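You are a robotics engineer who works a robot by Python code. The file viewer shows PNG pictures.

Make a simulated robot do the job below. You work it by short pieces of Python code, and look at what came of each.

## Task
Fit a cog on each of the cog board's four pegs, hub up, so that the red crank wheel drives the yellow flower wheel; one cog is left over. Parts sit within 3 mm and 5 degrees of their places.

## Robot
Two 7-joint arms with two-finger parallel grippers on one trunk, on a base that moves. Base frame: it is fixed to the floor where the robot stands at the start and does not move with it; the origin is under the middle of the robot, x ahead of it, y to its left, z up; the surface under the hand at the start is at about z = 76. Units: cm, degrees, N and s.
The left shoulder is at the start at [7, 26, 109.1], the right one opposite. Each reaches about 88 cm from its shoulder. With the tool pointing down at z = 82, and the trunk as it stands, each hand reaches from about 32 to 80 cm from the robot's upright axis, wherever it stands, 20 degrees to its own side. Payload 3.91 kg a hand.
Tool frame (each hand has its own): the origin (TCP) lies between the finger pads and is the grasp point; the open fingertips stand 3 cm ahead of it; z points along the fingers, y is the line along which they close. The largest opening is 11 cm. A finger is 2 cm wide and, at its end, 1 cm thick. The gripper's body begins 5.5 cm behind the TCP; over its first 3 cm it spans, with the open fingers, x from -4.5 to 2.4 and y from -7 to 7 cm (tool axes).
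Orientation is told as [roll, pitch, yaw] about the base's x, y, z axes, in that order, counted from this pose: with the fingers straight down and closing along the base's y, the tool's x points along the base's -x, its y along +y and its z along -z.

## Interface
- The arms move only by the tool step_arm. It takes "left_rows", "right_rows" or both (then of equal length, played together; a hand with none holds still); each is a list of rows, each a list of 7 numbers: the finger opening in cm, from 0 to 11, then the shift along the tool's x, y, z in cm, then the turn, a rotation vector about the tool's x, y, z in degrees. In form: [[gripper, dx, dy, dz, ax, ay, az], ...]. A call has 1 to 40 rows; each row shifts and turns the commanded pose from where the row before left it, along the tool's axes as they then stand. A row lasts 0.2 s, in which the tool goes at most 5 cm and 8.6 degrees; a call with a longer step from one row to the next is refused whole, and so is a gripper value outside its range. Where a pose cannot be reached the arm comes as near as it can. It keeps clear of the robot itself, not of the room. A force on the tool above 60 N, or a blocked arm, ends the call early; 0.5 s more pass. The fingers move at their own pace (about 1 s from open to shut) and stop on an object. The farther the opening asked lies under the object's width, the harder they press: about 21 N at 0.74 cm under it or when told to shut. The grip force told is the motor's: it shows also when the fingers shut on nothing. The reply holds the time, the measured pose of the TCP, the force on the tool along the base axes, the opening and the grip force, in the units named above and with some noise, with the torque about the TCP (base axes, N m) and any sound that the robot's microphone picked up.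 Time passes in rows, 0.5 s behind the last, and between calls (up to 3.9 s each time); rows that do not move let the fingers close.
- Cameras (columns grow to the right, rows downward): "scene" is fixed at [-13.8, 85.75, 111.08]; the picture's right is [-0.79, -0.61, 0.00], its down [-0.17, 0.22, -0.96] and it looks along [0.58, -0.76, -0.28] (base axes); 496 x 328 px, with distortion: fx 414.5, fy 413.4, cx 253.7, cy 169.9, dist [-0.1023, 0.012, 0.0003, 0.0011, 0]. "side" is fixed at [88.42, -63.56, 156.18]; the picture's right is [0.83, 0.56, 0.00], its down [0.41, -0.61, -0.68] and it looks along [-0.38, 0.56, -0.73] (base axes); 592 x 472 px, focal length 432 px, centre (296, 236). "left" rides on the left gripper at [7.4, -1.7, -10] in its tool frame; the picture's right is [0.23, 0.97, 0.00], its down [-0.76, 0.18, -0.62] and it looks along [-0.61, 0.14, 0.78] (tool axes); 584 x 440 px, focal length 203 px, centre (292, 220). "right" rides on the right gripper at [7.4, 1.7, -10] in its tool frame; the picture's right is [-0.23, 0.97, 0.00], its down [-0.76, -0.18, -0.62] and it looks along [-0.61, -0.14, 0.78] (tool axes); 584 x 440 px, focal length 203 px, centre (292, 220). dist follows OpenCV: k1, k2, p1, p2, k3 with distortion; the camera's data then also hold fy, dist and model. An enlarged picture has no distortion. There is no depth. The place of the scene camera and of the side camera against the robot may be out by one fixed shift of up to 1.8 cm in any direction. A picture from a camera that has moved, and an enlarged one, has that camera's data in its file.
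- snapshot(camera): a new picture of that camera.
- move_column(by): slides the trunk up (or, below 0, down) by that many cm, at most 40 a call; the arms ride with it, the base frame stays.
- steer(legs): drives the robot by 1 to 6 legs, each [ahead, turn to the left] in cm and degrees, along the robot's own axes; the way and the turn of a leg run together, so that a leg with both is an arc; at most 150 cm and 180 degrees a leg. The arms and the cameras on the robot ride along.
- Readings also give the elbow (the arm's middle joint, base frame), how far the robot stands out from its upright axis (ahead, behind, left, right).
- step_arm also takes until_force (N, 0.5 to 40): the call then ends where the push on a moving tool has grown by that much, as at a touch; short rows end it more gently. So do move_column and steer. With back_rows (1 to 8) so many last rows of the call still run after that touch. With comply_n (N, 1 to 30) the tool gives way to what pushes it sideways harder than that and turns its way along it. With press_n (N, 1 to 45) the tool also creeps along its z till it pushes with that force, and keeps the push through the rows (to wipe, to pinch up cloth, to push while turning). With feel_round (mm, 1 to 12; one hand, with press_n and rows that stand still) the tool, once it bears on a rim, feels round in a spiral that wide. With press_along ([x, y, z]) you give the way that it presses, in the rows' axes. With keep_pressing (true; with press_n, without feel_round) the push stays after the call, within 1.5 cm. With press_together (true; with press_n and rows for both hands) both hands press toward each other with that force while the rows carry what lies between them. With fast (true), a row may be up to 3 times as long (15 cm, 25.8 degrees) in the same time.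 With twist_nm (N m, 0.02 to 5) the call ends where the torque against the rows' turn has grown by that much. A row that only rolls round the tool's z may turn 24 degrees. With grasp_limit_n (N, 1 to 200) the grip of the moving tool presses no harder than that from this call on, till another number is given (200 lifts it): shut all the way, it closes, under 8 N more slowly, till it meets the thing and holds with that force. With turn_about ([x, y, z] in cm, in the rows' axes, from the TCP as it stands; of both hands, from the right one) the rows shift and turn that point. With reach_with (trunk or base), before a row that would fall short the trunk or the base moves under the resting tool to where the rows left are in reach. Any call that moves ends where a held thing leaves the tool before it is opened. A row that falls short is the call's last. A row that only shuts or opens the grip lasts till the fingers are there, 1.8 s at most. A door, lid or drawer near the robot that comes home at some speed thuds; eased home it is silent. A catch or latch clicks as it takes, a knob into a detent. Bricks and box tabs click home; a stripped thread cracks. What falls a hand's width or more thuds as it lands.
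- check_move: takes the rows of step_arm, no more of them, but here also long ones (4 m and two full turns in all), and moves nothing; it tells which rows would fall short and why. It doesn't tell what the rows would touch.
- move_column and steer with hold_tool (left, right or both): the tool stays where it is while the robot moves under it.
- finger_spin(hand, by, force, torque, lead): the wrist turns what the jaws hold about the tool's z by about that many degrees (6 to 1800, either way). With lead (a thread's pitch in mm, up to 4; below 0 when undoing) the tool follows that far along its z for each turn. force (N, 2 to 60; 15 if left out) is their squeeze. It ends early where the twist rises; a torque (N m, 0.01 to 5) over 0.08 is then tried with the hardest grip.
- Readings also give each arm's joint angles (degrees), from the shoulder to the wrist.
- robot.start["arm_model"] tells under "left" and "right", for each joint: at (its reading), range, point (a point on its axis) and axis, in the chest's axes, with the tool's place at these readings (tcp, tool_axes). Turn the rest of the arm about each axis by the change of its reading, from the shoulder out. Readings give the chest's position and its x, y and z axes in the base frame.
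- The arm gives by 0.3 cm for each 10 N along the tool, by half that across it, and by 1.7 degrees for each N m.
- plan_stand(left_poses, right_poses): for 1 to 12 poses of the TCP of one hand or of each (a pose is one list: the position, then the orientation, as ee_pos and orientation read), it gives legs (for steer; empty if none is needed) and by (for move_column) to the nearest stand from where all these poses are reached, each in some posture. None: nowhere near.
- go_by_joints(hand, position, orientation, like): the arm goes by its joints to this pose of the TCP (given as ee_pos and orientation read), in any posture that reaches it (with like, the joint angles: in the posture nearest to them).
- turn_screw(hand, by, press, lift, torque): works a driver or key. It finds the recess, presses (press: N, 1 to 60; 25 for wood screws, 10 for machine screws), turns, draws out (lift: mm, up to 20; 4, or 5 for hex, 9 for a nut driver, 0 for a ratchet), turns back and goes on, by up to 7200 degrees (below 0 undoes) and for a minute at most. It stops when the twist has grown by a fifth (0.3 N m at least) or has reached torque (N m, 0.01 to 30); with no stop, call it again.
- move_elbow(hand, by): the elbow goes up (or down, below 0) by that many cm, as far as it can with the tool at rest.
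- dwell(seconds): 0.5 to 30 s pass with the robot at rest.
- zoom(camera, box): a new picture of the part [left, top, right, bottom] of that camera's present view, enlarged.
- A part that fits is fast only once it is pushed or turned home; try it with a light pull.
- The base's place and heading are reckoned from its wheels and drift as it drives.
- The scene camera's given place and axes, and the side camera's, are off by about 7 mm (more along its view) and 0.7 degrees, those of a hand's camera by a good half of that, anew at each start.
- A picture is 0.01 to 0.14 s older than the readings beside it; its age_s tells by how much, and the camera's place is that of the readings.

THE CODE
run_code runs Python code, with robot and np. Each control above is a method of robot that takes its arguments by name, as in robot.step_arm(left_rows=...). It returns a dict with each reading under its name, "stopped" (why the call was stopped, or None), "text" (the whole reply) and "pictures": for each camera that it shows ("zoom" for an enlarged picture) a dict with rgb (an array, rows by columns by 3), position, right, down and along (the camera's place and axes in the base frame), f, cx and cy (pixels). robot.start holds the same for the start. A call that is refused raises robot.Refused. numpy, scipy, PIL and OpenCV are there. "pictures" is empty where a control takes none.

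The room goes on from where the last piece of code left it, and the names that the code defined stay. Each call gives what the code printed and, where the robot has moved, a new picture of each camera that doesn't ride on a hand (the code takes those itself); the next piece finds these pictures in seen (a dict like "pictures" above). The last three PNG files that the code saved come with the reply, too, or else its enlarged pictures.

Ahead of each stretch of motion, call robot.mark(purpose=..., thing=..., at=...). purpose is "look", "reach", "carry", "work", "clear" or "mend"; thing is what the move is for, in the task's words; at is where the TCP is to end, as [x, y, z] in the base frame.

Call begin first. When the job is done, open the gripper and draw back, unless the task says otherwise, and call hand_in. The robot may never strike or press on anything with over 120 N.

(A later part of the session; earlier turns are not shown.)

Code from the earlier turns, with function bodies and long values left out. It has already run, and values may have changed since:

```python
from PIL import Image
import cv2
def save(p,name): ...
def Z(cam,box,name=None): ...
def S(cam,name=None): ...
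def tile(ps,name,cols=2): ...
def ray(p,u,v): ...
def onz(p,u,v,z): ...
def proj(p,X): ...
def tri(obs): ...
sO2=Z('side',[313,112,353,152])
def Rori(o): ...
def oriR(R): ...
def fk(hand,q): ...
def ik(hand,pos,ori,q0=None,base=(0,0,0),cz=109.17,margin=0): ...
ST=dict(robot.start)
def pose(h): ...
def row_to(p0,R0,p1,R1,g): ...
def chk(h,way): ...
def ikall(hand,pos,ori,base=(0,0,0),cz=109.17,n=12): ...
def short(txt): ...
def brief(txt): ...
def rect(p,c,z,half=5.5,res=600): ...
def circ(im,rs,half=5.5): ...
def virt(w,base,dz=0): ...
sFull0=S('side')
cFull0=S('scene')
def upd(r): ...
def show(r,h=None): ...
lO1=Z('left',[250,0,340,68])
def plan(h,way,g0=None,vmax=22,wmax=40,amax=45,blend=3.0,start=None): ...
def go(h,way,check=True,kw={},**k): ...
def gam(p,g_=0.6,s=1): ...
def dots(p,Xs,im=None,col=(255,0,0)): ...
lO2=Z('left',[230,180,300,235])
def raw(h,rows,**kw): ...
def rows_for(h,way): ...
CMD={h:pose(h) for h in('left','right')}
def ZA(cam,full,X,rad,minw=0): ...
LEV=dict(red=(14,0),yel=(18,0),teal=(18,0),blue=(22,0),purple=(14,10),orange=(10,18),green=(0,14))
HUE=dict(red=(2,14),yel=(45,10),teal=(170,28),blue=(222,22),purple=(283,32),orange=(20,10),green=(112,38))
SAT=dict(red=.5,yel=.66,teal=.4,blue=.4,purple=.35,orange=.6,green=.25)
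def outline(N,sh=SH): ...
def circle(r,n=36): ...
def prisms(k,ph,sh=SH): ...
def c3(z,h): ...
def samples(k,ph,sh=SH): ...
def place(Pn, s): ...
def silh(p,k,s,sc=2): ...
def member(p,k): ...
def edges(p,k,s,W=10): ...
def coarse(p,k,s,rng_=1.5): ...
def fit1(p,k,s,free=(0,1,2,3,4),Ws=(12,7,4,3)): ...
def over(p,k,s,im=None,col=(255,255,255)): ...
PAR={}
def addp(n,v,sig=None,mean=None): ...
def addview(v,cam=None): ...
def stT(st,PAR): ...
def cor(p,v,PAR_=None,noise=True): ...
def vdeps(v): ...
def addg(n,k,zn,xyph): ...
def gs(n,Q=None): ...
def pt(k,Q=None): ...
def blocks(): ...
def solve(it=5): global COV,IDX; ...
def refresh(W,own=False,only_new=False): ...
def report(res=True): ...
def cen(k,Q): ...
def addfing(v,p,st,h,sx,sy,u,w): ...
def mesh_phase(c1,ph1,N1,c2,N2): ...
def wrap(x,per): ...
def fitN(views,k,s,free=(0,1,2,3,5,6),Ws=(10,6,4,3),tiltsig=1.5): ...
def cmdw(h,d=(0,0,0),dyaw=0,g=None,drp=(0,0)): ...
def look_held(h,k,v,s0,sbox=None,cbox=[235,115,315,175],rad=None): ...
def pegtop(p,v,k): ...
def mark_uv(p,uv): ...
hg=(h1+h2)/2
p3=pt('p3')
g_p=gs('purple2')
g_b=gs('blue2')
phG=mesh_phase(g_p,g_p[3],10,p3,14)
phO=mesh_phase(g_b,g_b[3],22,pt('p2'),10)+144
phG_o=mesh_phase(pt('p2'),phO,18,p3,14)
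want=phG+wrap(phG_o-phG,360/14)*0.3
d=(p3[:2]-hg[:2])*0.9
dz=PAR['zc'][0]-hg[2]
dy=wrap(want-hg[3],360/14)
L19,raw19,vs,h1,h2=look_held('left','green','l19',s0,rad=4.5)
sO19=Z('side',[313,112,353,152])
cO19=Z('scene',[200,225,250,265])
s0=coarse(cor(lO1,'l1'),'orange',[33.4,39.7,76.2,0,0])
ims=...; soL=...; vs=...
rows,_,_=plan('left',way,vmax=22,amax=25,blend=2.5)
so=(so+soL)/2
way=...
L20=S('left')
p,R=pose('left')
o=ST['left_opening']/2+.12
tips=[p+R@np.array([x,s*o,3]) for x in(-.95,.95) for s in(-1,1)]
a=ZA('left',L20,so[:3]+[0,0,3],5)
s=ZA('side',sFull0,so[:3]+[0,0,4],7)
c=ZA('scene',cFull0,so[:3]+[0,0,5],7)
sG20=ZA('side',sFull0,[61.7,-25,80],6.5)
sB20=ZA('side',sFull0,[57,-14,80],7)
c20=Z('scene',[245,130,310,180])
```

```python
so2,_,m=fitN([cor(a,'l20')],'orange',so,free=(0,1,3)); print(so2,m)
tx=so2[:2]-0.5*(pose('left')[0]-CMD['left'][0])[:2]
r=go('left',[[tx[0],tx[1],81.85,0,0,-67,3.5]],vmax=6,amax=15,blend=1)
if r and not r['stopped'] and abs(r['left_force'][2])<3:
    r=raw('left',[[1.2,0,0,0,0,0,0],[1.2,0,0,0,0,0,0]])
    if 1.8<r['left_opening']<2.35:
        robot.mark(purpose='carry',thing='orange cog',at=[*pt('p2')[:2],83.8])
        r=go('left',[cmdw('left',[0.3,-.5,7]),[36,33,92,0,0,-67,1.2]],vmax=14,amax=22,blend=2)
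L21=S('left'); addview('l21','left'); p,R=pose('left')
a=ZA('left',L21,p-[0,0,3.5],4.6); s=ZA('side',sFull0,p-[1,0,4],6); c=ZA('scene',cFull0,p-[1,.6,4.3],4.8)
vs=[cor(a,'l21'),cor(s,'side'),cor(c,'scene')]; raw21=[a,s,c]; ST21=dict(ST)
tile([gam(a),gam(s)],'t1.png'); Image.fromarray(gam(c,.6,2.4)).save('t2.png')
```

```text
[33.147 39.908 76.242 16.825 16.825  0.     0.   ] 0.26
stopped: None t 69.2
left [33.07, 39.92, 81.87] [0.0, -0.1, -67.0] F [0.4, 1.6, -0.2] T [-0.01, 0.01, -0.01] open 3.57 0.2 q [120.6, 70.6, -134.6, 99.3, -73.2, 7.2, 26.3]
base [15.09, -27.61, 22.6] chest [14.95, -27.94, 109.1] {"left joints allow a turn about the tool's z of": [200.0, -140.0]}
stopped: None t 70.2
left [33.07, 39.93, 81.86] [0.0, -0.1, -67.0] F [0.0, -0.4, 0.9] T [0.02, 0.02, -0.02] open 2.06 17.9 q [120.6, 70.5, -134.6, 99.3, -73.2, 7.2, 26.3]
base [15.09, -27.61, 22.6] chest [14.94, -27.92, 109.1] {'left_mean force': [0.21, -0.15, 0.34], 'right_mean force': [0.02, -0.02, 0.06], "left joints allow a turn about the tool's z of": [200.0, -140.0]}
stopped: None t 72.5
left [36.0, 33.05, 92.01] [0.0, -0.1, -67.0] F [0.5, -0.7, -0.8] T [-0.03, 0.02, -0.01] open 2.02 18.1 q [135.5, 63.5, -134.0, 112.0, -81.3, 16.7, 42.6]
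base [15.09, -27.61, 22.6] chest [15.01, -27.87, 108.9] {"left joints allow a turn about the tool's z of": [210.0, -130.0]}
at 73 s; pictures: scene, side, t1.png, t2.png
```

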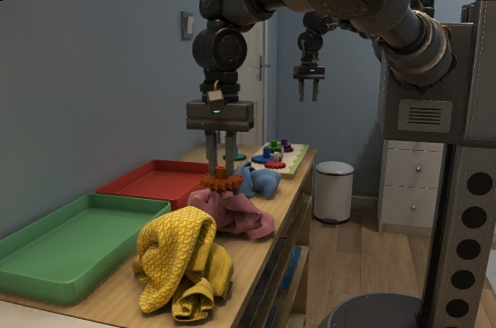

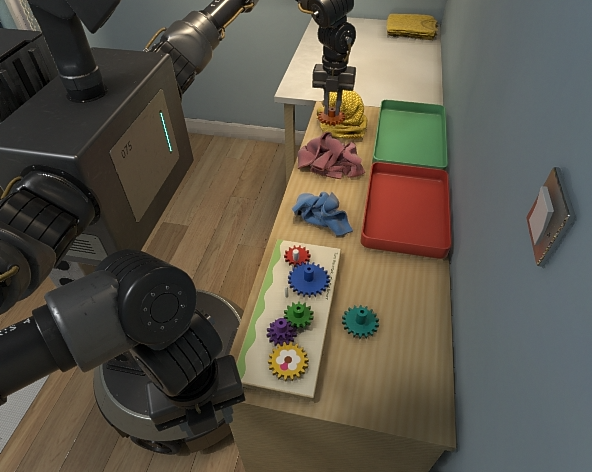

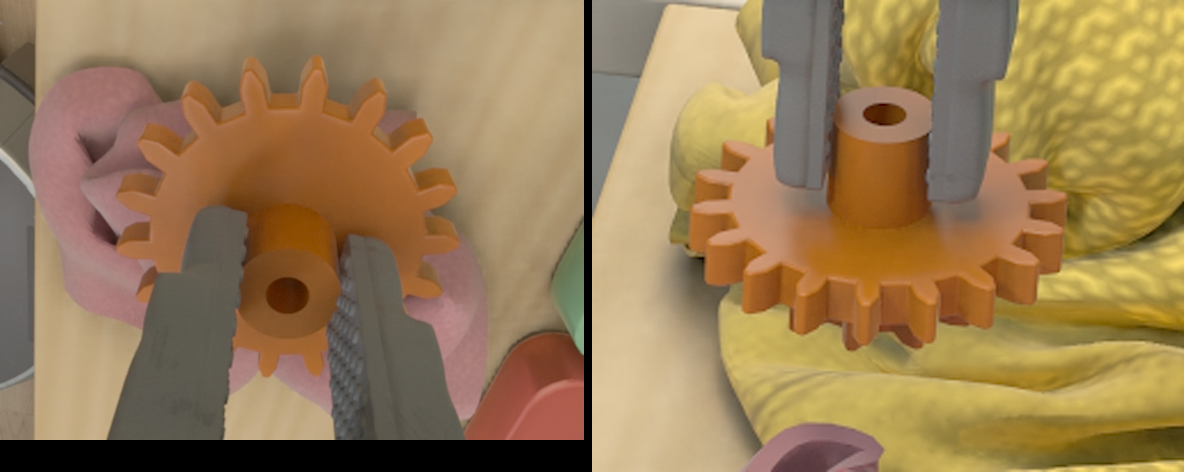

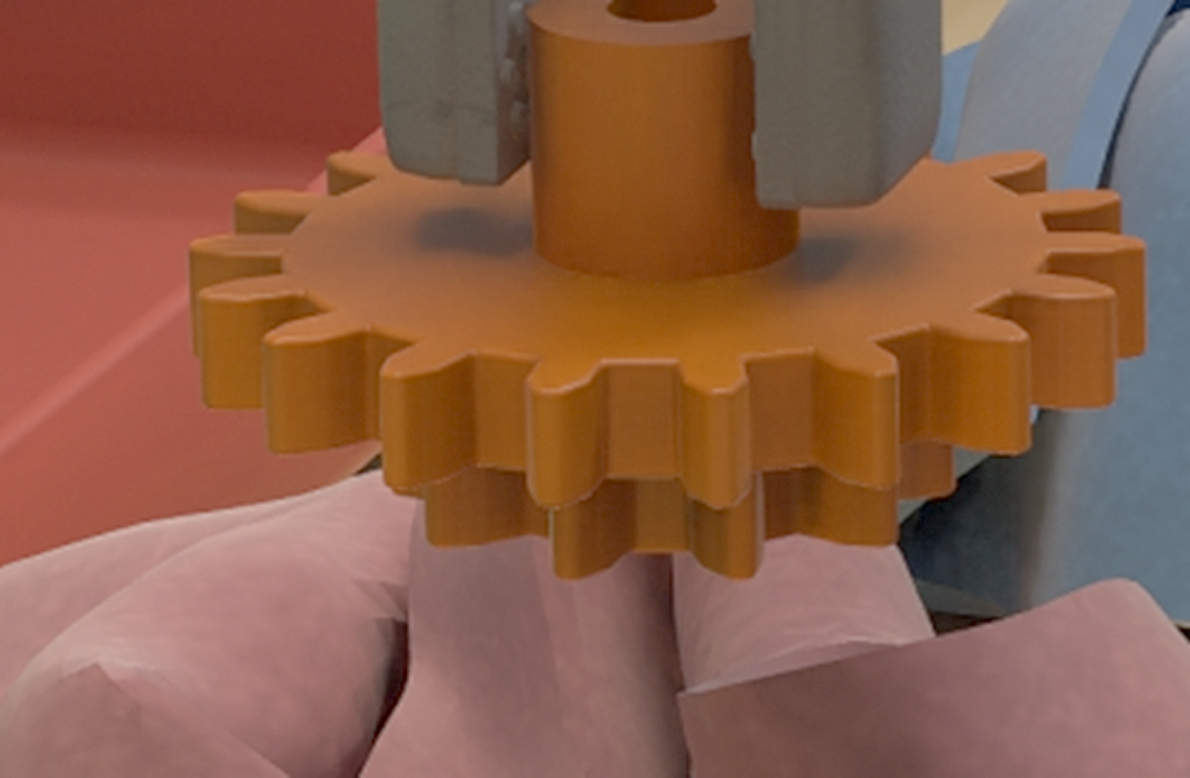

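```python
p,R=pose('left'); HUE['orange']=(22,11); SAT['orange']=.62
s0=[p[0],p[1],p[2]-5.62,16.8,16.8]
ho,_,m=fitN(vs[2:],'orange',s0,free=(0,1,2,3),Ws=(20,14,10,6,4,3)); print(ho,m)
hoL,_,m=fitN(vs[:1],'orange',s0,Ws=(10,6,4,3)); print(hoL,m)
angs=[]
for u,v in((568,578),(741,578),(884,545),(437,546)):
    X=onz(vs[2],u/2.4,v/2.4,ho[2])-ho[:3]; a_=np.degrees(np.arctan2(X[1],X[0])); angs.append(a_%36); print(np.hypot(X[0],X[1]),a_,a_%36)
print([(round(ho[3]+20*j,1),round((ho[3]+20*j)%36,1)) for j in range(9)])
LEV['orange']=(10,18)
j=min(range(9),key=lambda j:abs(wrap(ho[3]+20*j-np.mean(angs),36))); ho[3:5]=ho[3]+20*j
t,e,m=fit1(vs[2],'orange',ho[:5],free=(0,1,2,3,4),Ws=(6,4,3)); print('free phases',t,m)
im=gam(vs[2],.7)
z=prisms('orange',ho[3:5])[0][0]; cv2.polylines(im,[((proj(vs[2],place(c3(z,0),ho))-.5)*16).astype(np.int32)],True,(255,255,255),1,cv2.LINE_AA,4)
Image.fromarray(cv2.resize(im,None,fx=2,fy=2,interpolation=cv2.INTER_CUBIC)).save('t1.png')
sg,_,m=fitN([cor(sG20,'side'),cor(c20,'scene')],'green',[62.2,-23.1,78.23,19.1,19.1]); print('green',sg,m)
sb,_,m=fitN([cor(sB20,'side'),cor(c20,'scene')],'blue',gs('blue2')); print('blue',sb,m)
def polyw(N,c,ph):
    z=outline(N)*np.exp(1j*np.radians(ph))+c[0]+1j*c[1]; return np.stack([z.real,z.imag],-1).astype(np.float32)
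def clear(A,B):
    return min(min(-cv2.pointPolygonTest(A,(float(x),float(y)),True) for x,y in B),min(-cv2.pointPolygonTest(B,(float(x),float(y)),True) for x,y in A))
p2=pt('p2'); res=[]
for ph in np.arange(0,180,.5):
    c1=clear(polyw(10,p2,ph),polyw(22,sb,sb[3])); c2_=clear(polyw(18,p2,ph),polyw(14,sg,sg[3])); res.append((ph,min(c1,c2_),c1,c2_))
res=np.array(res)
for i in range(len(res)):
    if res[i,1]>0: print(res[i],'yaw',round(-67+wrap(res[i,0]-ho[3],180),1))
```

```text
[36.198 32.857 86.43  17.43  17.43   0.     0.   ] 0.23
[36.16  32.937 86.4   17.052 17.052 -0.264  0.308] 0.23
2.242272755681585 108.96976361266285 0.9697636126628453
2.243114224705928 145.08548546688272 1.0854854668827159
2.246633319268531 -179.31224605104055 0.687753948959454
2.2669152131635006 73.70481467223297 1.7048146722329705
[(np.float64(17.4), np.float64(17.4)), (np.float64(37.4), np.float64(1.4)), (np.float64(57.4), np.float64(21.4)), (np.float64(77.4), np.float64(5.4)), (np.float64(97.4), np.float64(25.4)), (np.float64(117.4), np.float64(9.4)), (np.float64(137.4), np.float64(29.4)), (np.float64(157.4), np.float64(13.4)), (np.float64(177.4), np.float64(33.4))]
free phases [36.208 32.843 86.425 37.003 37.388] 0.2623053687109539
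green [ 62.208 -23.132  78.225  19.096  19.096   0.006  -0.09 ] 0.19
blue [ 58.509 -13.536  78.236  10.746  10.746   0.031  -0.017] 0.17
[15.     0.018  0.083  0.018] yaw -89.4
[15.5    0.047  0.098  0.047] yaw -88.9
[16.     0.076  0.114  0.076] yaw -88.4
[16.5    0.104  0.13   0.104] yaw -87.9
[17.     0.133  0.146  0.133] yaw -87.4
[17.5    0.147  0.147  0.156] yaw -86.9
[18.     0.127  0.13   0.127] yaw -86.4
[18.5    0.098  0.114  0.098] yaw -85.9
[19.     0.069  0.097  0.069] yaw -85.4
[19.5   0.04  0.08  0.04] yaw -84.9
[20.     0.012  0.064  0.012] yaw -84.4
[55.     0.018  0.097  0.018] yaw -49.4
[55.5    0.047  0.08   0.047] yaw -48.9
[56.     0.064  0.064  0.076] yaw -48.4
[56.5    0.047  0.047  0.104] yaw -47.9
[57.     0.03   0.03   0.133] yaw -47.4
[57.5    0.014  0.014  0.156] yaw -46.9
[156.5     0.004   0.004   0.104] yaw -127.9
[157.      0.02    0.02    0.133] yaw -127.4
[157.5     0.035   0.035   0.156] yaw -126.9
[158.      0.051   0.051   0.127] yaw -126.4
[158.5     0.067   0.067   0.098] yaw -125.9
[159.      0.069   0.083   0.069] yaw -125.4
[159.5     0.04    0.098   0.04 ] yaw -124.9
[160.      0.012   0.114   0.012] yaw -124.4
at 73 s; pictures: t1.png
```

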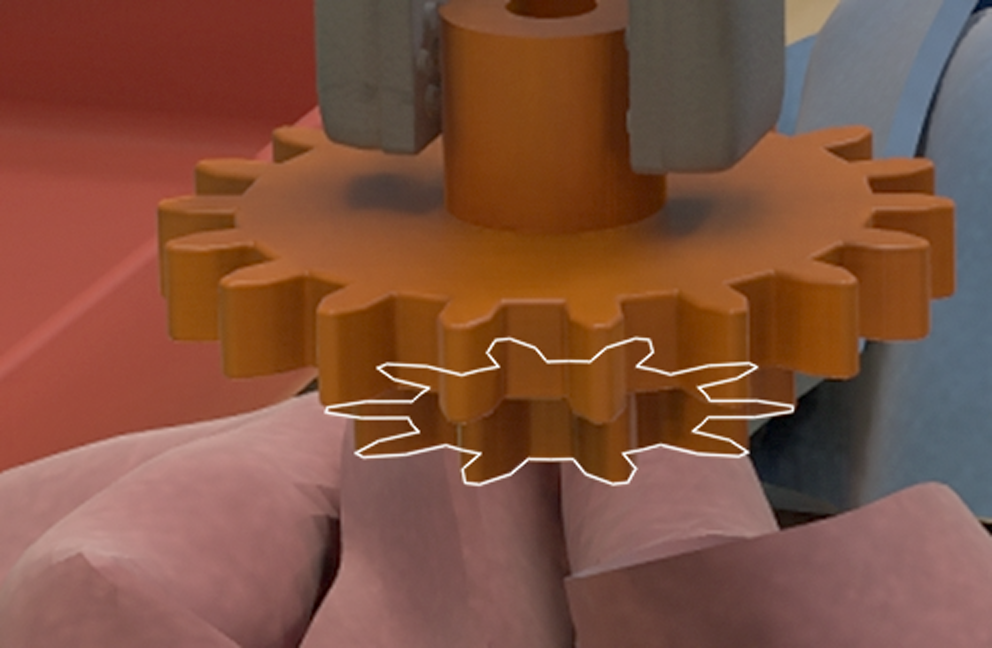

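```python
p,R=pose('left'); oin=R.T@((ho[:3]+hoL[:3])/2-p); print(oin)
yawO=-86.8; Ro=Rori([0,-.1,yawO]); tg=np.r_[p2[:2],82.3]-Ro@oin; tg[1]-=.1; print(tg)
r=go('left',[[43,15,92,0,-.1,-74,1.2],[tg[0]-.5,tg[1]+1.3,90.3,0,-.1,yawO,1.2],[*tg,0,-.1,yawO,1.2]],vmax=20,amax=20,blend=1.5)
p,R=pose('left'); s0=np.r_[p+R@oin,17.5,17.5]
L22,raw22,vs,h1,h2=look_held('left','orange','l22',s0,rad=4.6); print('peg',p2)
tile([over(vs[0],'orange',h1),over(vs[1],'orange',h2),over(vs[2],'orange',h2),L22],'t1.png')
```

```text
[-0.201  0.105  5.595]
[ 56.693 -19.594  87.895]
stopped: None t 77.0
left [56.59, -19.68, 88.09] [0.2, -0.4, -86.8] F [-0.6, -1.1, -0.6] T [-0.03, -0.01, 0.0] open 2.02 18.4 q [115.1, -13.7, -109.7, 96.6, -61.1, 21.1, 92.2]
base [15.09, -27.61, 22.6] chest [14.98, -27.88, 109.2] {"left joints allow a turn about the tool's z of": [120.0, -80.0]}
hand (array([ 56.816, -19.698,  82.465,  17.352,  17.352,  -0.561,  -0.1  ]), [85], 0.26)
fixed (array([ 56.82 , -19.594,  82.464,  17.258,  17.258,  -0.493,  -0.035]), [95, 71], 0.27)
peg [ 56.81  -19.698  81.505]
at 77 s; pictures: scene, side, t1.png
```

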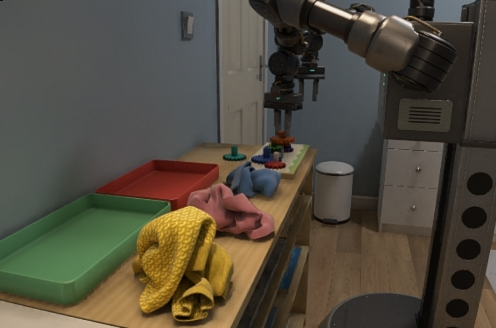

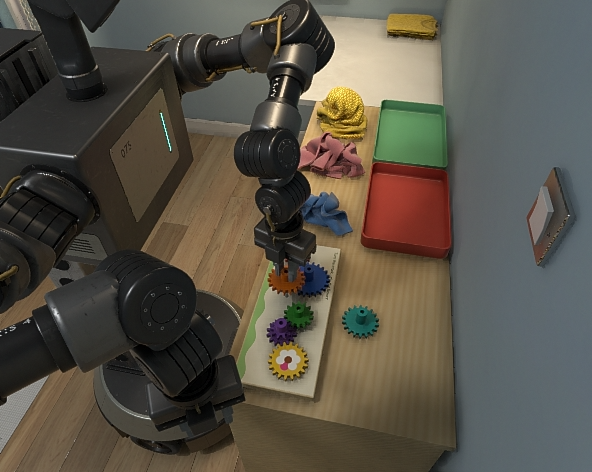

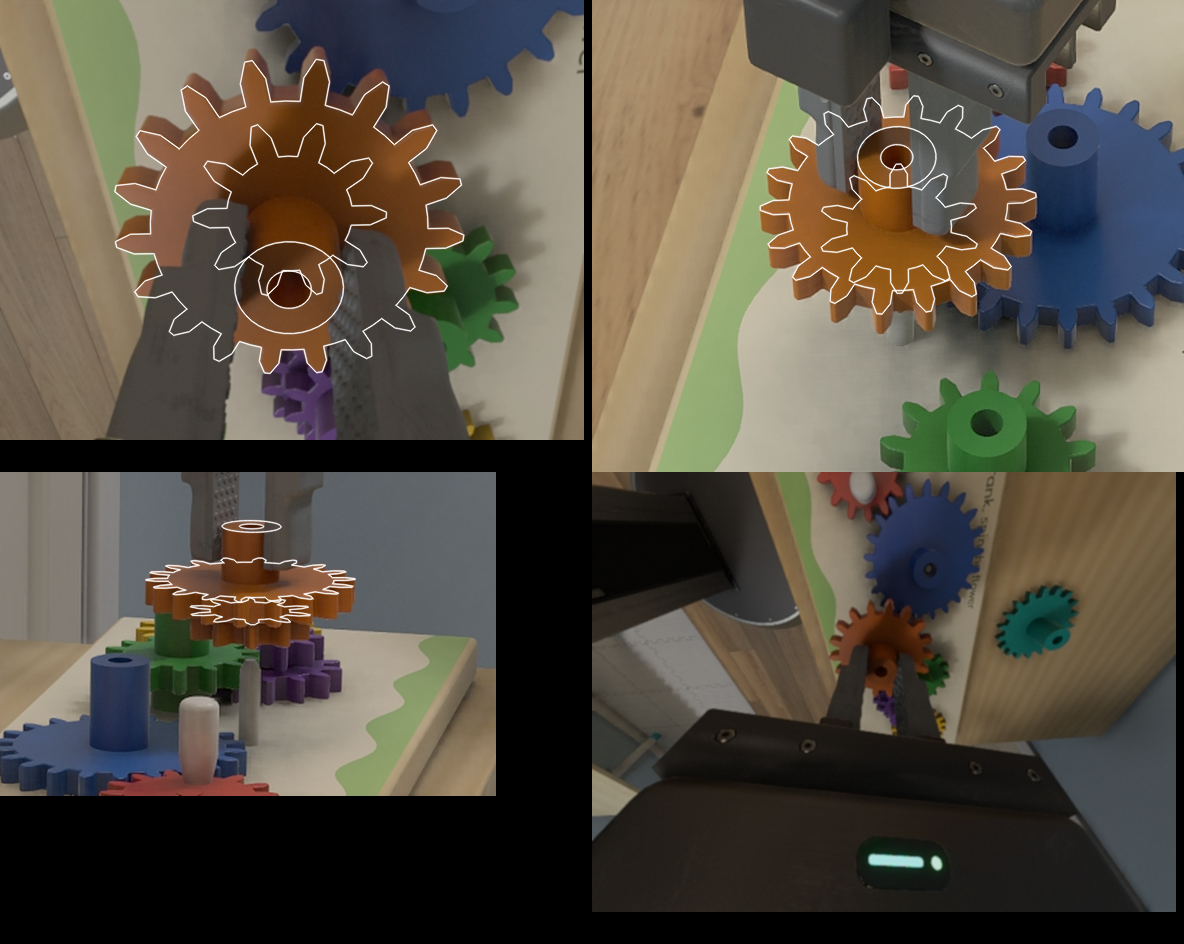

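```python
dz=PAR['zc'][0]-h2[2]
r=go('left',[cmdw('left',[0.01,-.12,-.45],.1,drp=(.3,0)),cmdw('left',[0.01,-.12,dz+.0],.1,drp=(.3,0))],vmax=2.4,amax=3,blend=.1,kw=dict(until_force=8))
s0=h2.copy(); s0[:2]=p2[:2]; s0[2]=ST['left_ee_pos'][2]-5.62; s0[5:]=0
L23,raw23,vs,h1,h2=look_held('left','orange','l23',s0,rad=5.5); print('peg',p2)
tile([gam(q) for q in vs]+[L23],'t1.png')
sT0=Z('side',[240,235,360,385]); sR0=ZA('side',sFull0,[52,-9.5,79],4.5); sY0=Z('side',[258,335,318,385]); sG0=ZA('side',sFull0,[61.7,-25,80],6.5)
```

```text
stopped: None t 79.9
left [56.65, -19.75, 83.87] [-0.1, 0.0, -86.8] F [1.6, -0.9, 0.1] T [-0.05, -0.05, -0.04] open 2.02 18.5 q [110.4, -15.1, -112.6, 95.7, -60.1, 16.8, 92.0]
base [15.09, -27.61, 22.5] chest [15.0, -27.9, 109.2] {"left joints allow a turn about the tool's z of": [110.0, -80.0]}
hand (array([ 56.641, -19.713,  78.279,  17.371,  17.371,  -0.084,   0.102]), [80], 0.18)
fixed (array([ 56.772, -19.654,  78.311,  17.243,  17.243,  -0.083,   0.019]), [83, 61], 0.25)
peg [ 56.81  -19.698  81.505]
at 80 s; pictures: scene, side, t1.png
```

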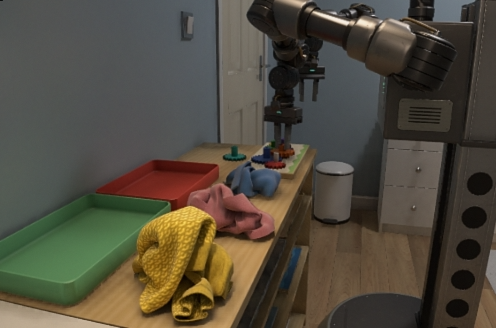

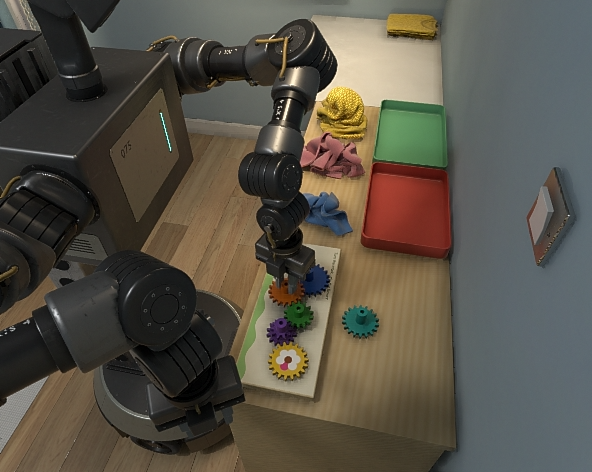

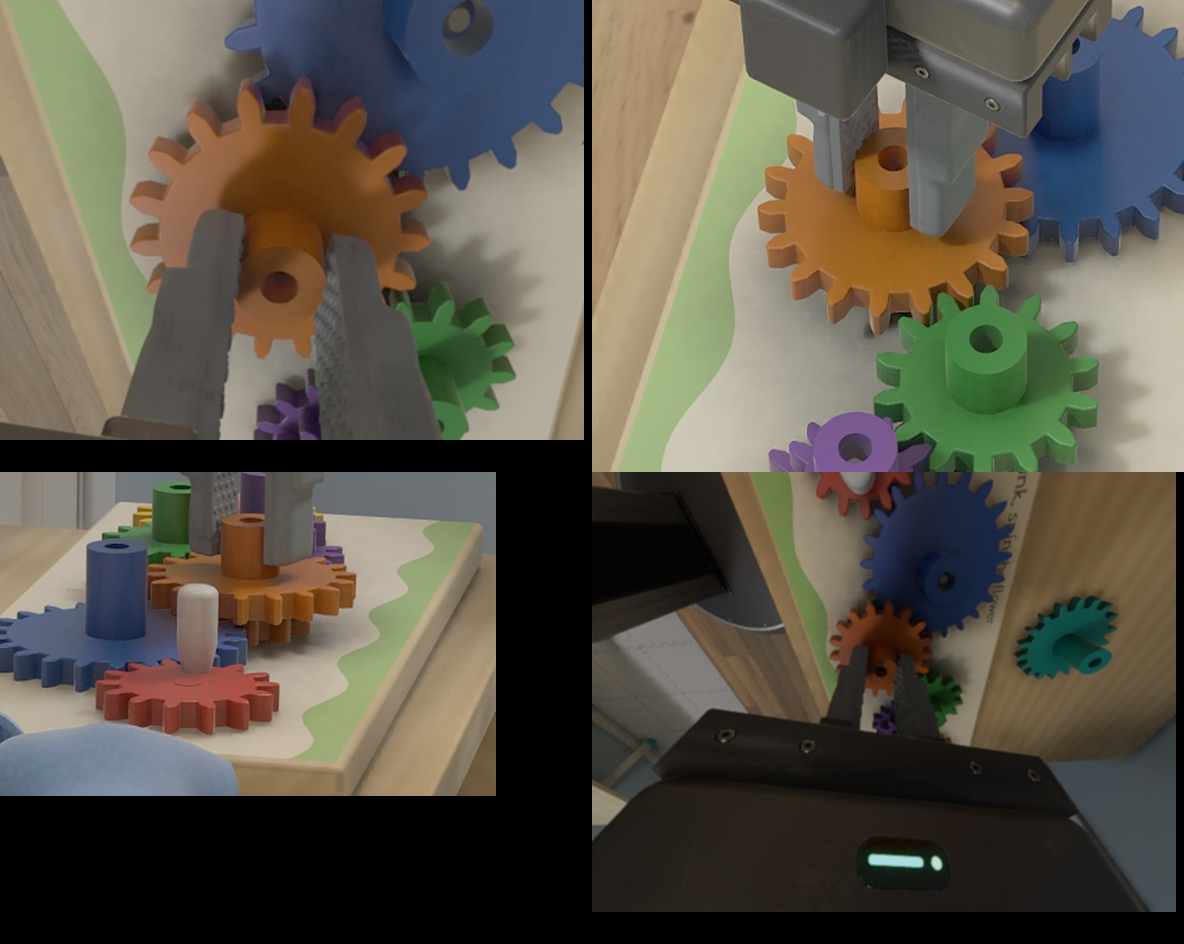

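```python
def phases(tag):
    F=S('left'); addview(tag,'left'); out={}
    qr=Z('left',[215,0,345,98]); qb=Z('left',[250,0,450,150]); sy=Z('side',[258,335,318,385]); sg_=ZA('side',sFull0,[61.7,-25,80],6.5)
    return dict(qr=qr,qb=qb,sy=sy,sg=sg_)
A0=phases('l23')
robot.mark(purpose='work',thing='orange cog',at=list(map(float,pose('left')[0])))
r=raw('left',[[1.2,0,0,dzz,0,0,a_] for dzz,a_ in((.04,1.2),(.04,2.6),(0,3.4),(0,3.4),(0,2.4),(0,1.0))],turn_about=[-0.2,0.1,0],twist_nm=0.4)
A1=phases('l24')
tile([A0['qr'],A0['sg'],A0['sy'],A1['qr'],A1['sg'],A1['sy']],'t1.png',3)
y=pt('yel')
for A,v in((A0,'l23'),(A1,'l24')):
    o={}
    for k,q,s in(('red',cor(A['qr'],v),gs('red')),('blue',cor(A['qb'],v),sb[:5]),('green',cor(A['sg'],'side'),sg[:5]),('yel',cor(A['sy'],'side'),[y[0],y[1],78.29,16,16])):
        s=coarse(q,k,s,.3); s[3]=s[4]=(s[4] if k=='green' else s[3]); t,_,m=fitN([q],k,s,free=(0,1,3)); o[k]=(round(t[3],1),m)
    print(o)
```

```text
stopped: None t 81.3
left [56.73, -19.71, 83.81] [0.1, 0.0, -100.6] F [-0.4, 0.2, 0.0] T [0.03, -0.05, 0.02] open 2.02 17.9 q [112.1, -15.9, -115.0, 96.0, -56.9, 17.9, 79.2]
base [15.09, -27.61, 22.6] chest [14.98, -27.88, 109.16] {"left joints allow a turn about the tool's z of": [90.0, -100.0]}
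{'red': (np.float64(10.5), 1.33), 'blue': (np.float64(10.9), 0.33), 'green': (np.float64(19.2), 0.21), 'yel': (np.float64(16.4), 0.39)}
{'red': (np.float64(7.8), 0.49), 'blue': (np.float64(14.1), 0.37), 'green': (np.float64(7.3), 0.19), 'yel': (np.float64(4.1), 0.45)}
at 81 s; pictures: scene, side, t1.png
```

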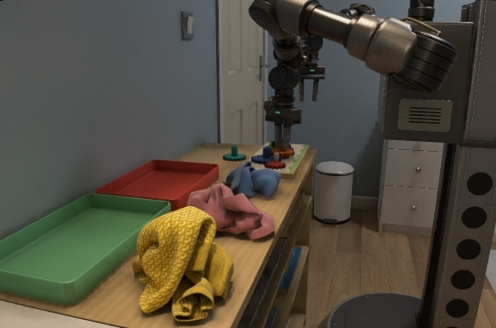

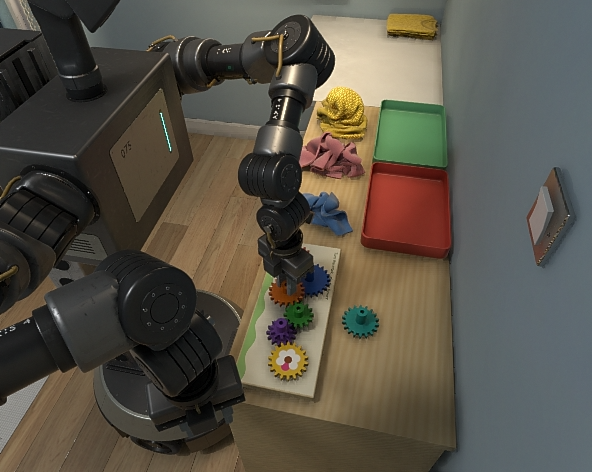

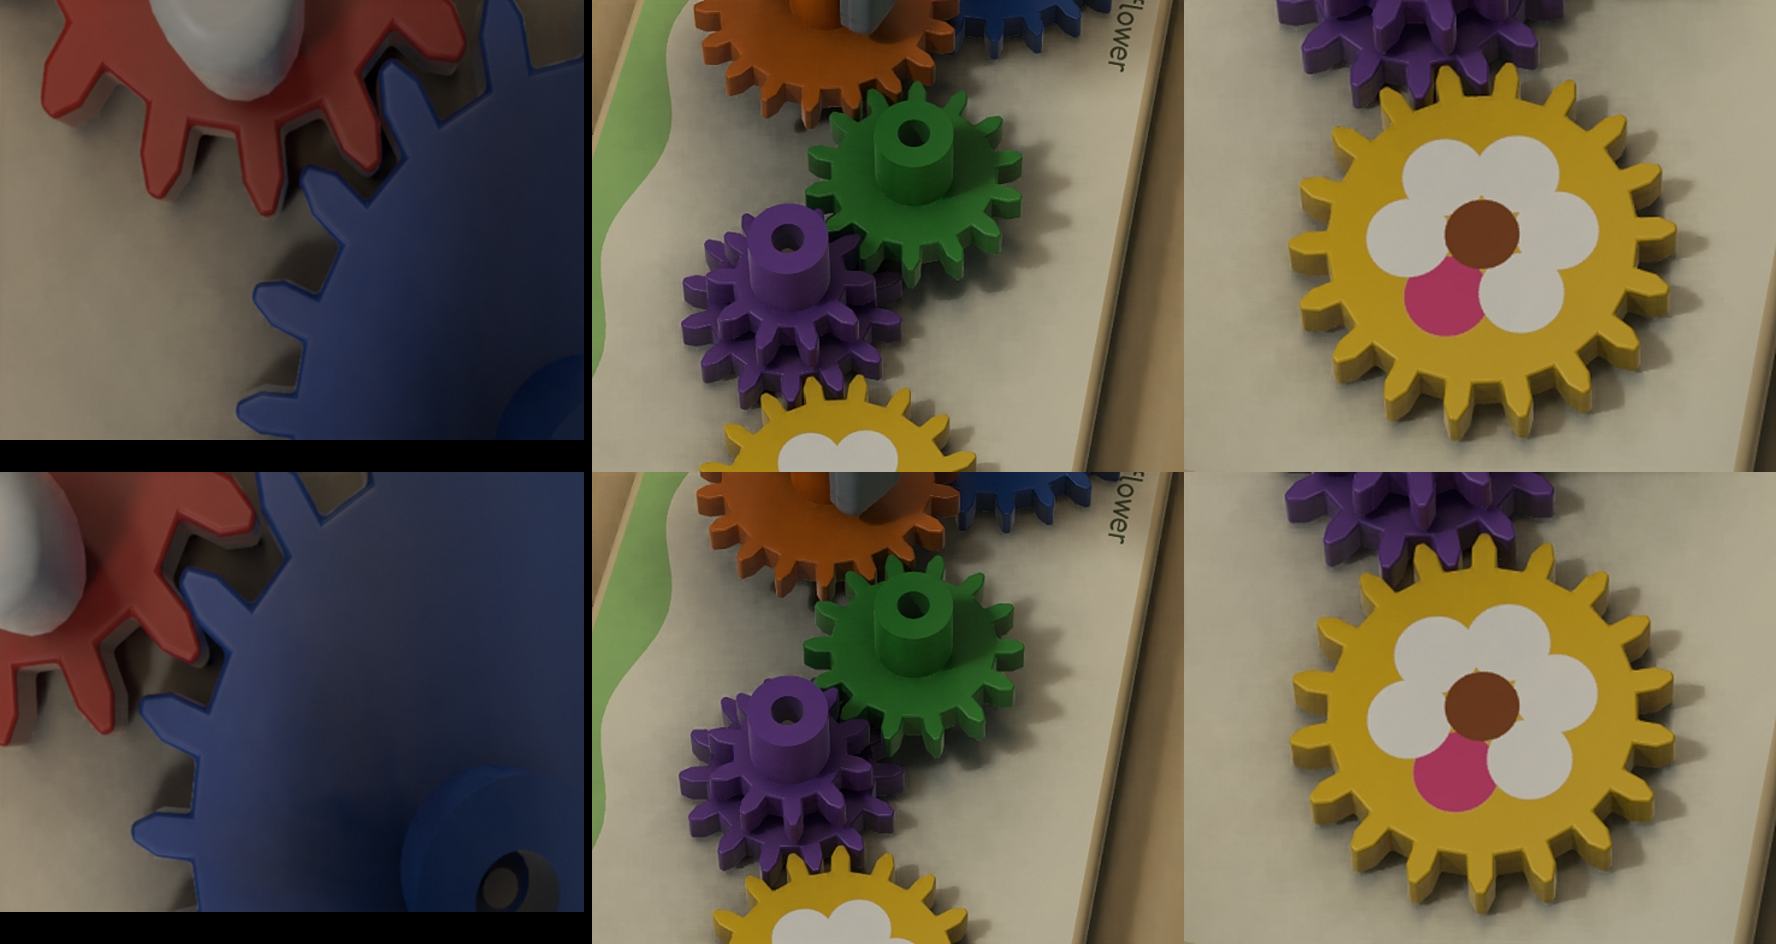

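```python
robot.mark(purpose='clear',thing='orange cog',at=[50,3,99])
r=raw('left',[[3.0,0,0,0,0,0,0],[3.7,0,0,0,0,0,0]])
r=go('left',[cmdw('left',[0,0,7],g=4.4),[50,3,99,0,0,-100,7]],vmax=18,amax=22,blend=2.5)
sB=ZA('side',sFull0,[56,-14,80],8); sG=ZA('side',sFull0,[61,-24.5,80],8); cE=Z('scene',[243,128,308,178]); sT=ZA('side',sFull0,[72,-15.4,78],5); sAll=Z('side',[225,235,395,400])
for k,q,s,pg in(('blue',sB,[*sb[:3],14.1,14.1],'p1'),('orange',sG,[*p2[:2],78.23,3.5,3.5],'p2'),('green',sG,[*sg[:3],7.3,7.3],'p3'),('purple',sG,[61.2,-27.8,78.23,-16.5,-16.5],'p4')):
    t,n_,m=fitN([cor(q,'side'),cor(cE,'scene')],k,s); print(k,'off peg mm',((t[:2]-pt(pg)[:2])*10).round(1),'z',t[2].round(2),'tilt',t[5:].round(2),'phase',t[3].round(1),m)
print('red',fitN([cor(sB,'side'),cor(cE,'scene')],'red',gs('red'),free=(0,1,3)),gs('red'))
print('teal',fitN([cor(sT,'side')],'teal',gs('teal'),free=(0,1,3)),gs('teal'))
tile([sAll,cE,sB,sG],'t1.png')
```

```text
stopped: None t 82.7
left [56.71, -19.67, 83.78] [0.1, 0.0, -100.8] F [-0.2, 0.0, 0.0] T [0.0, 0.0, 0.02] open 3.74 0.1 q [112.1, -15.8, -115.0, 96.0, -56.8, 17.9, 79.1]
base [15.09, -27.61, 22.6] chest [14.98, -27.89, 109.16] {'left_mean force': [-0.08, 0.09, -0.16], 'right_mean force': [-0.1, 0.07, 0.13], "left joints allow a turn about the tool's z of": [90.0, -100.0]}
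stopped: None t 86.2
left [49.89, 2.94, 99.05] [0.3, 0.0, -100.0] F [0.2, -0.5, -0.7] T [0.01, 0.01, -0.02] open 6.78 0.0 q [131.5, 21.2, -114.7, 119.4, -63.5, 29.2, 64.0]
base [15.09, -27.61, 22.6] chest [14.97, -27.88, 109.18] {"left joints allow a turn about the tool's z of": [240.0, -110.0]}
blue off peg mm [ 0.6 -0.1] z 78.24 tilt [0.03 0.  ] phase 14.1 0.15
orange off peg mm [0.2 0.3] z 78.23 tilt [-0.12 -0.09] phase 3.4 0.14
green off peg mm [-0.6 -0.4] z 78.23 tilt [-0.01 -0.01] phase 7.3 0.18
purple off peg mm [ 0.5 -0.3] z 78.22 tilt [-0.13  0.03] phase -16.6 0.16
red (array([52.654, -9.41 , 78.289,  7.405,  7.405,  0.   ,  0.   ]), [54, 54], 0.23) [52.666 -9.409 78.289  9.233  9.233]
teal (array([ 72.731, -15.547,  76.236,  18.033,  18.033,   0.   ,   0.   ]), [101], 0.2) [ 72.74  -15.553  76.236  18.051  18.051]
at 86 s; pictures: scene, side, t1.png
```

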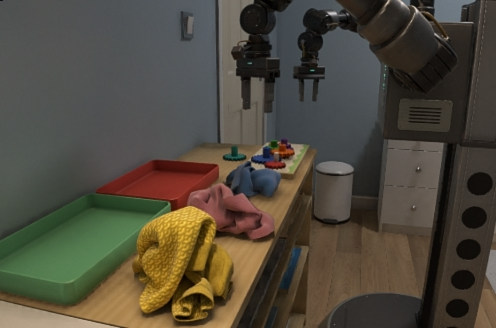

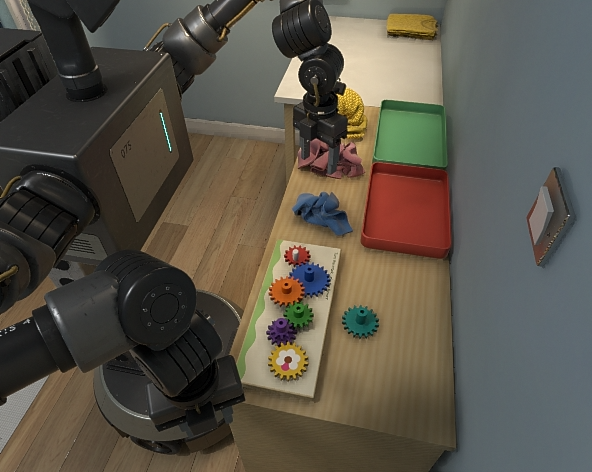

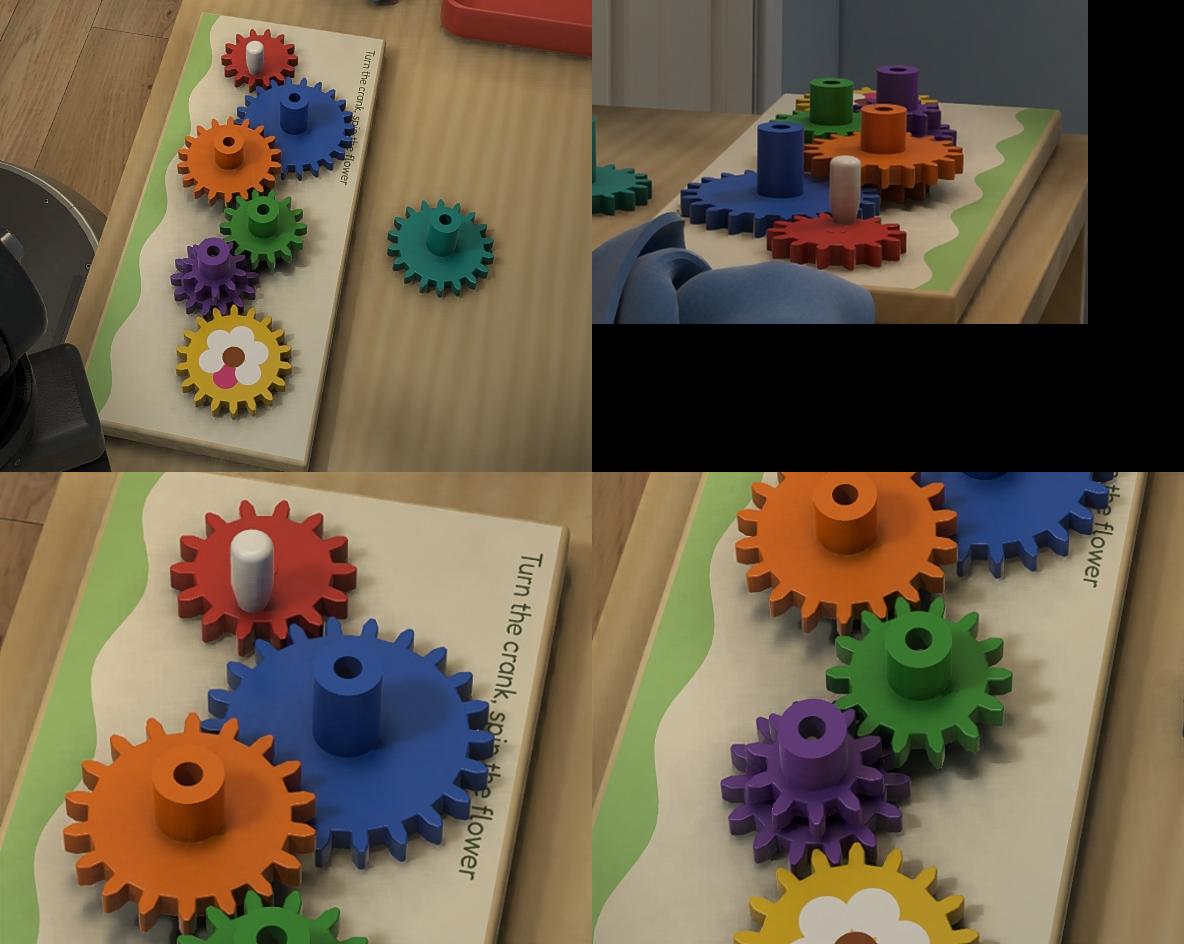

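Request:
hand_in()

```text
Handed in.
```

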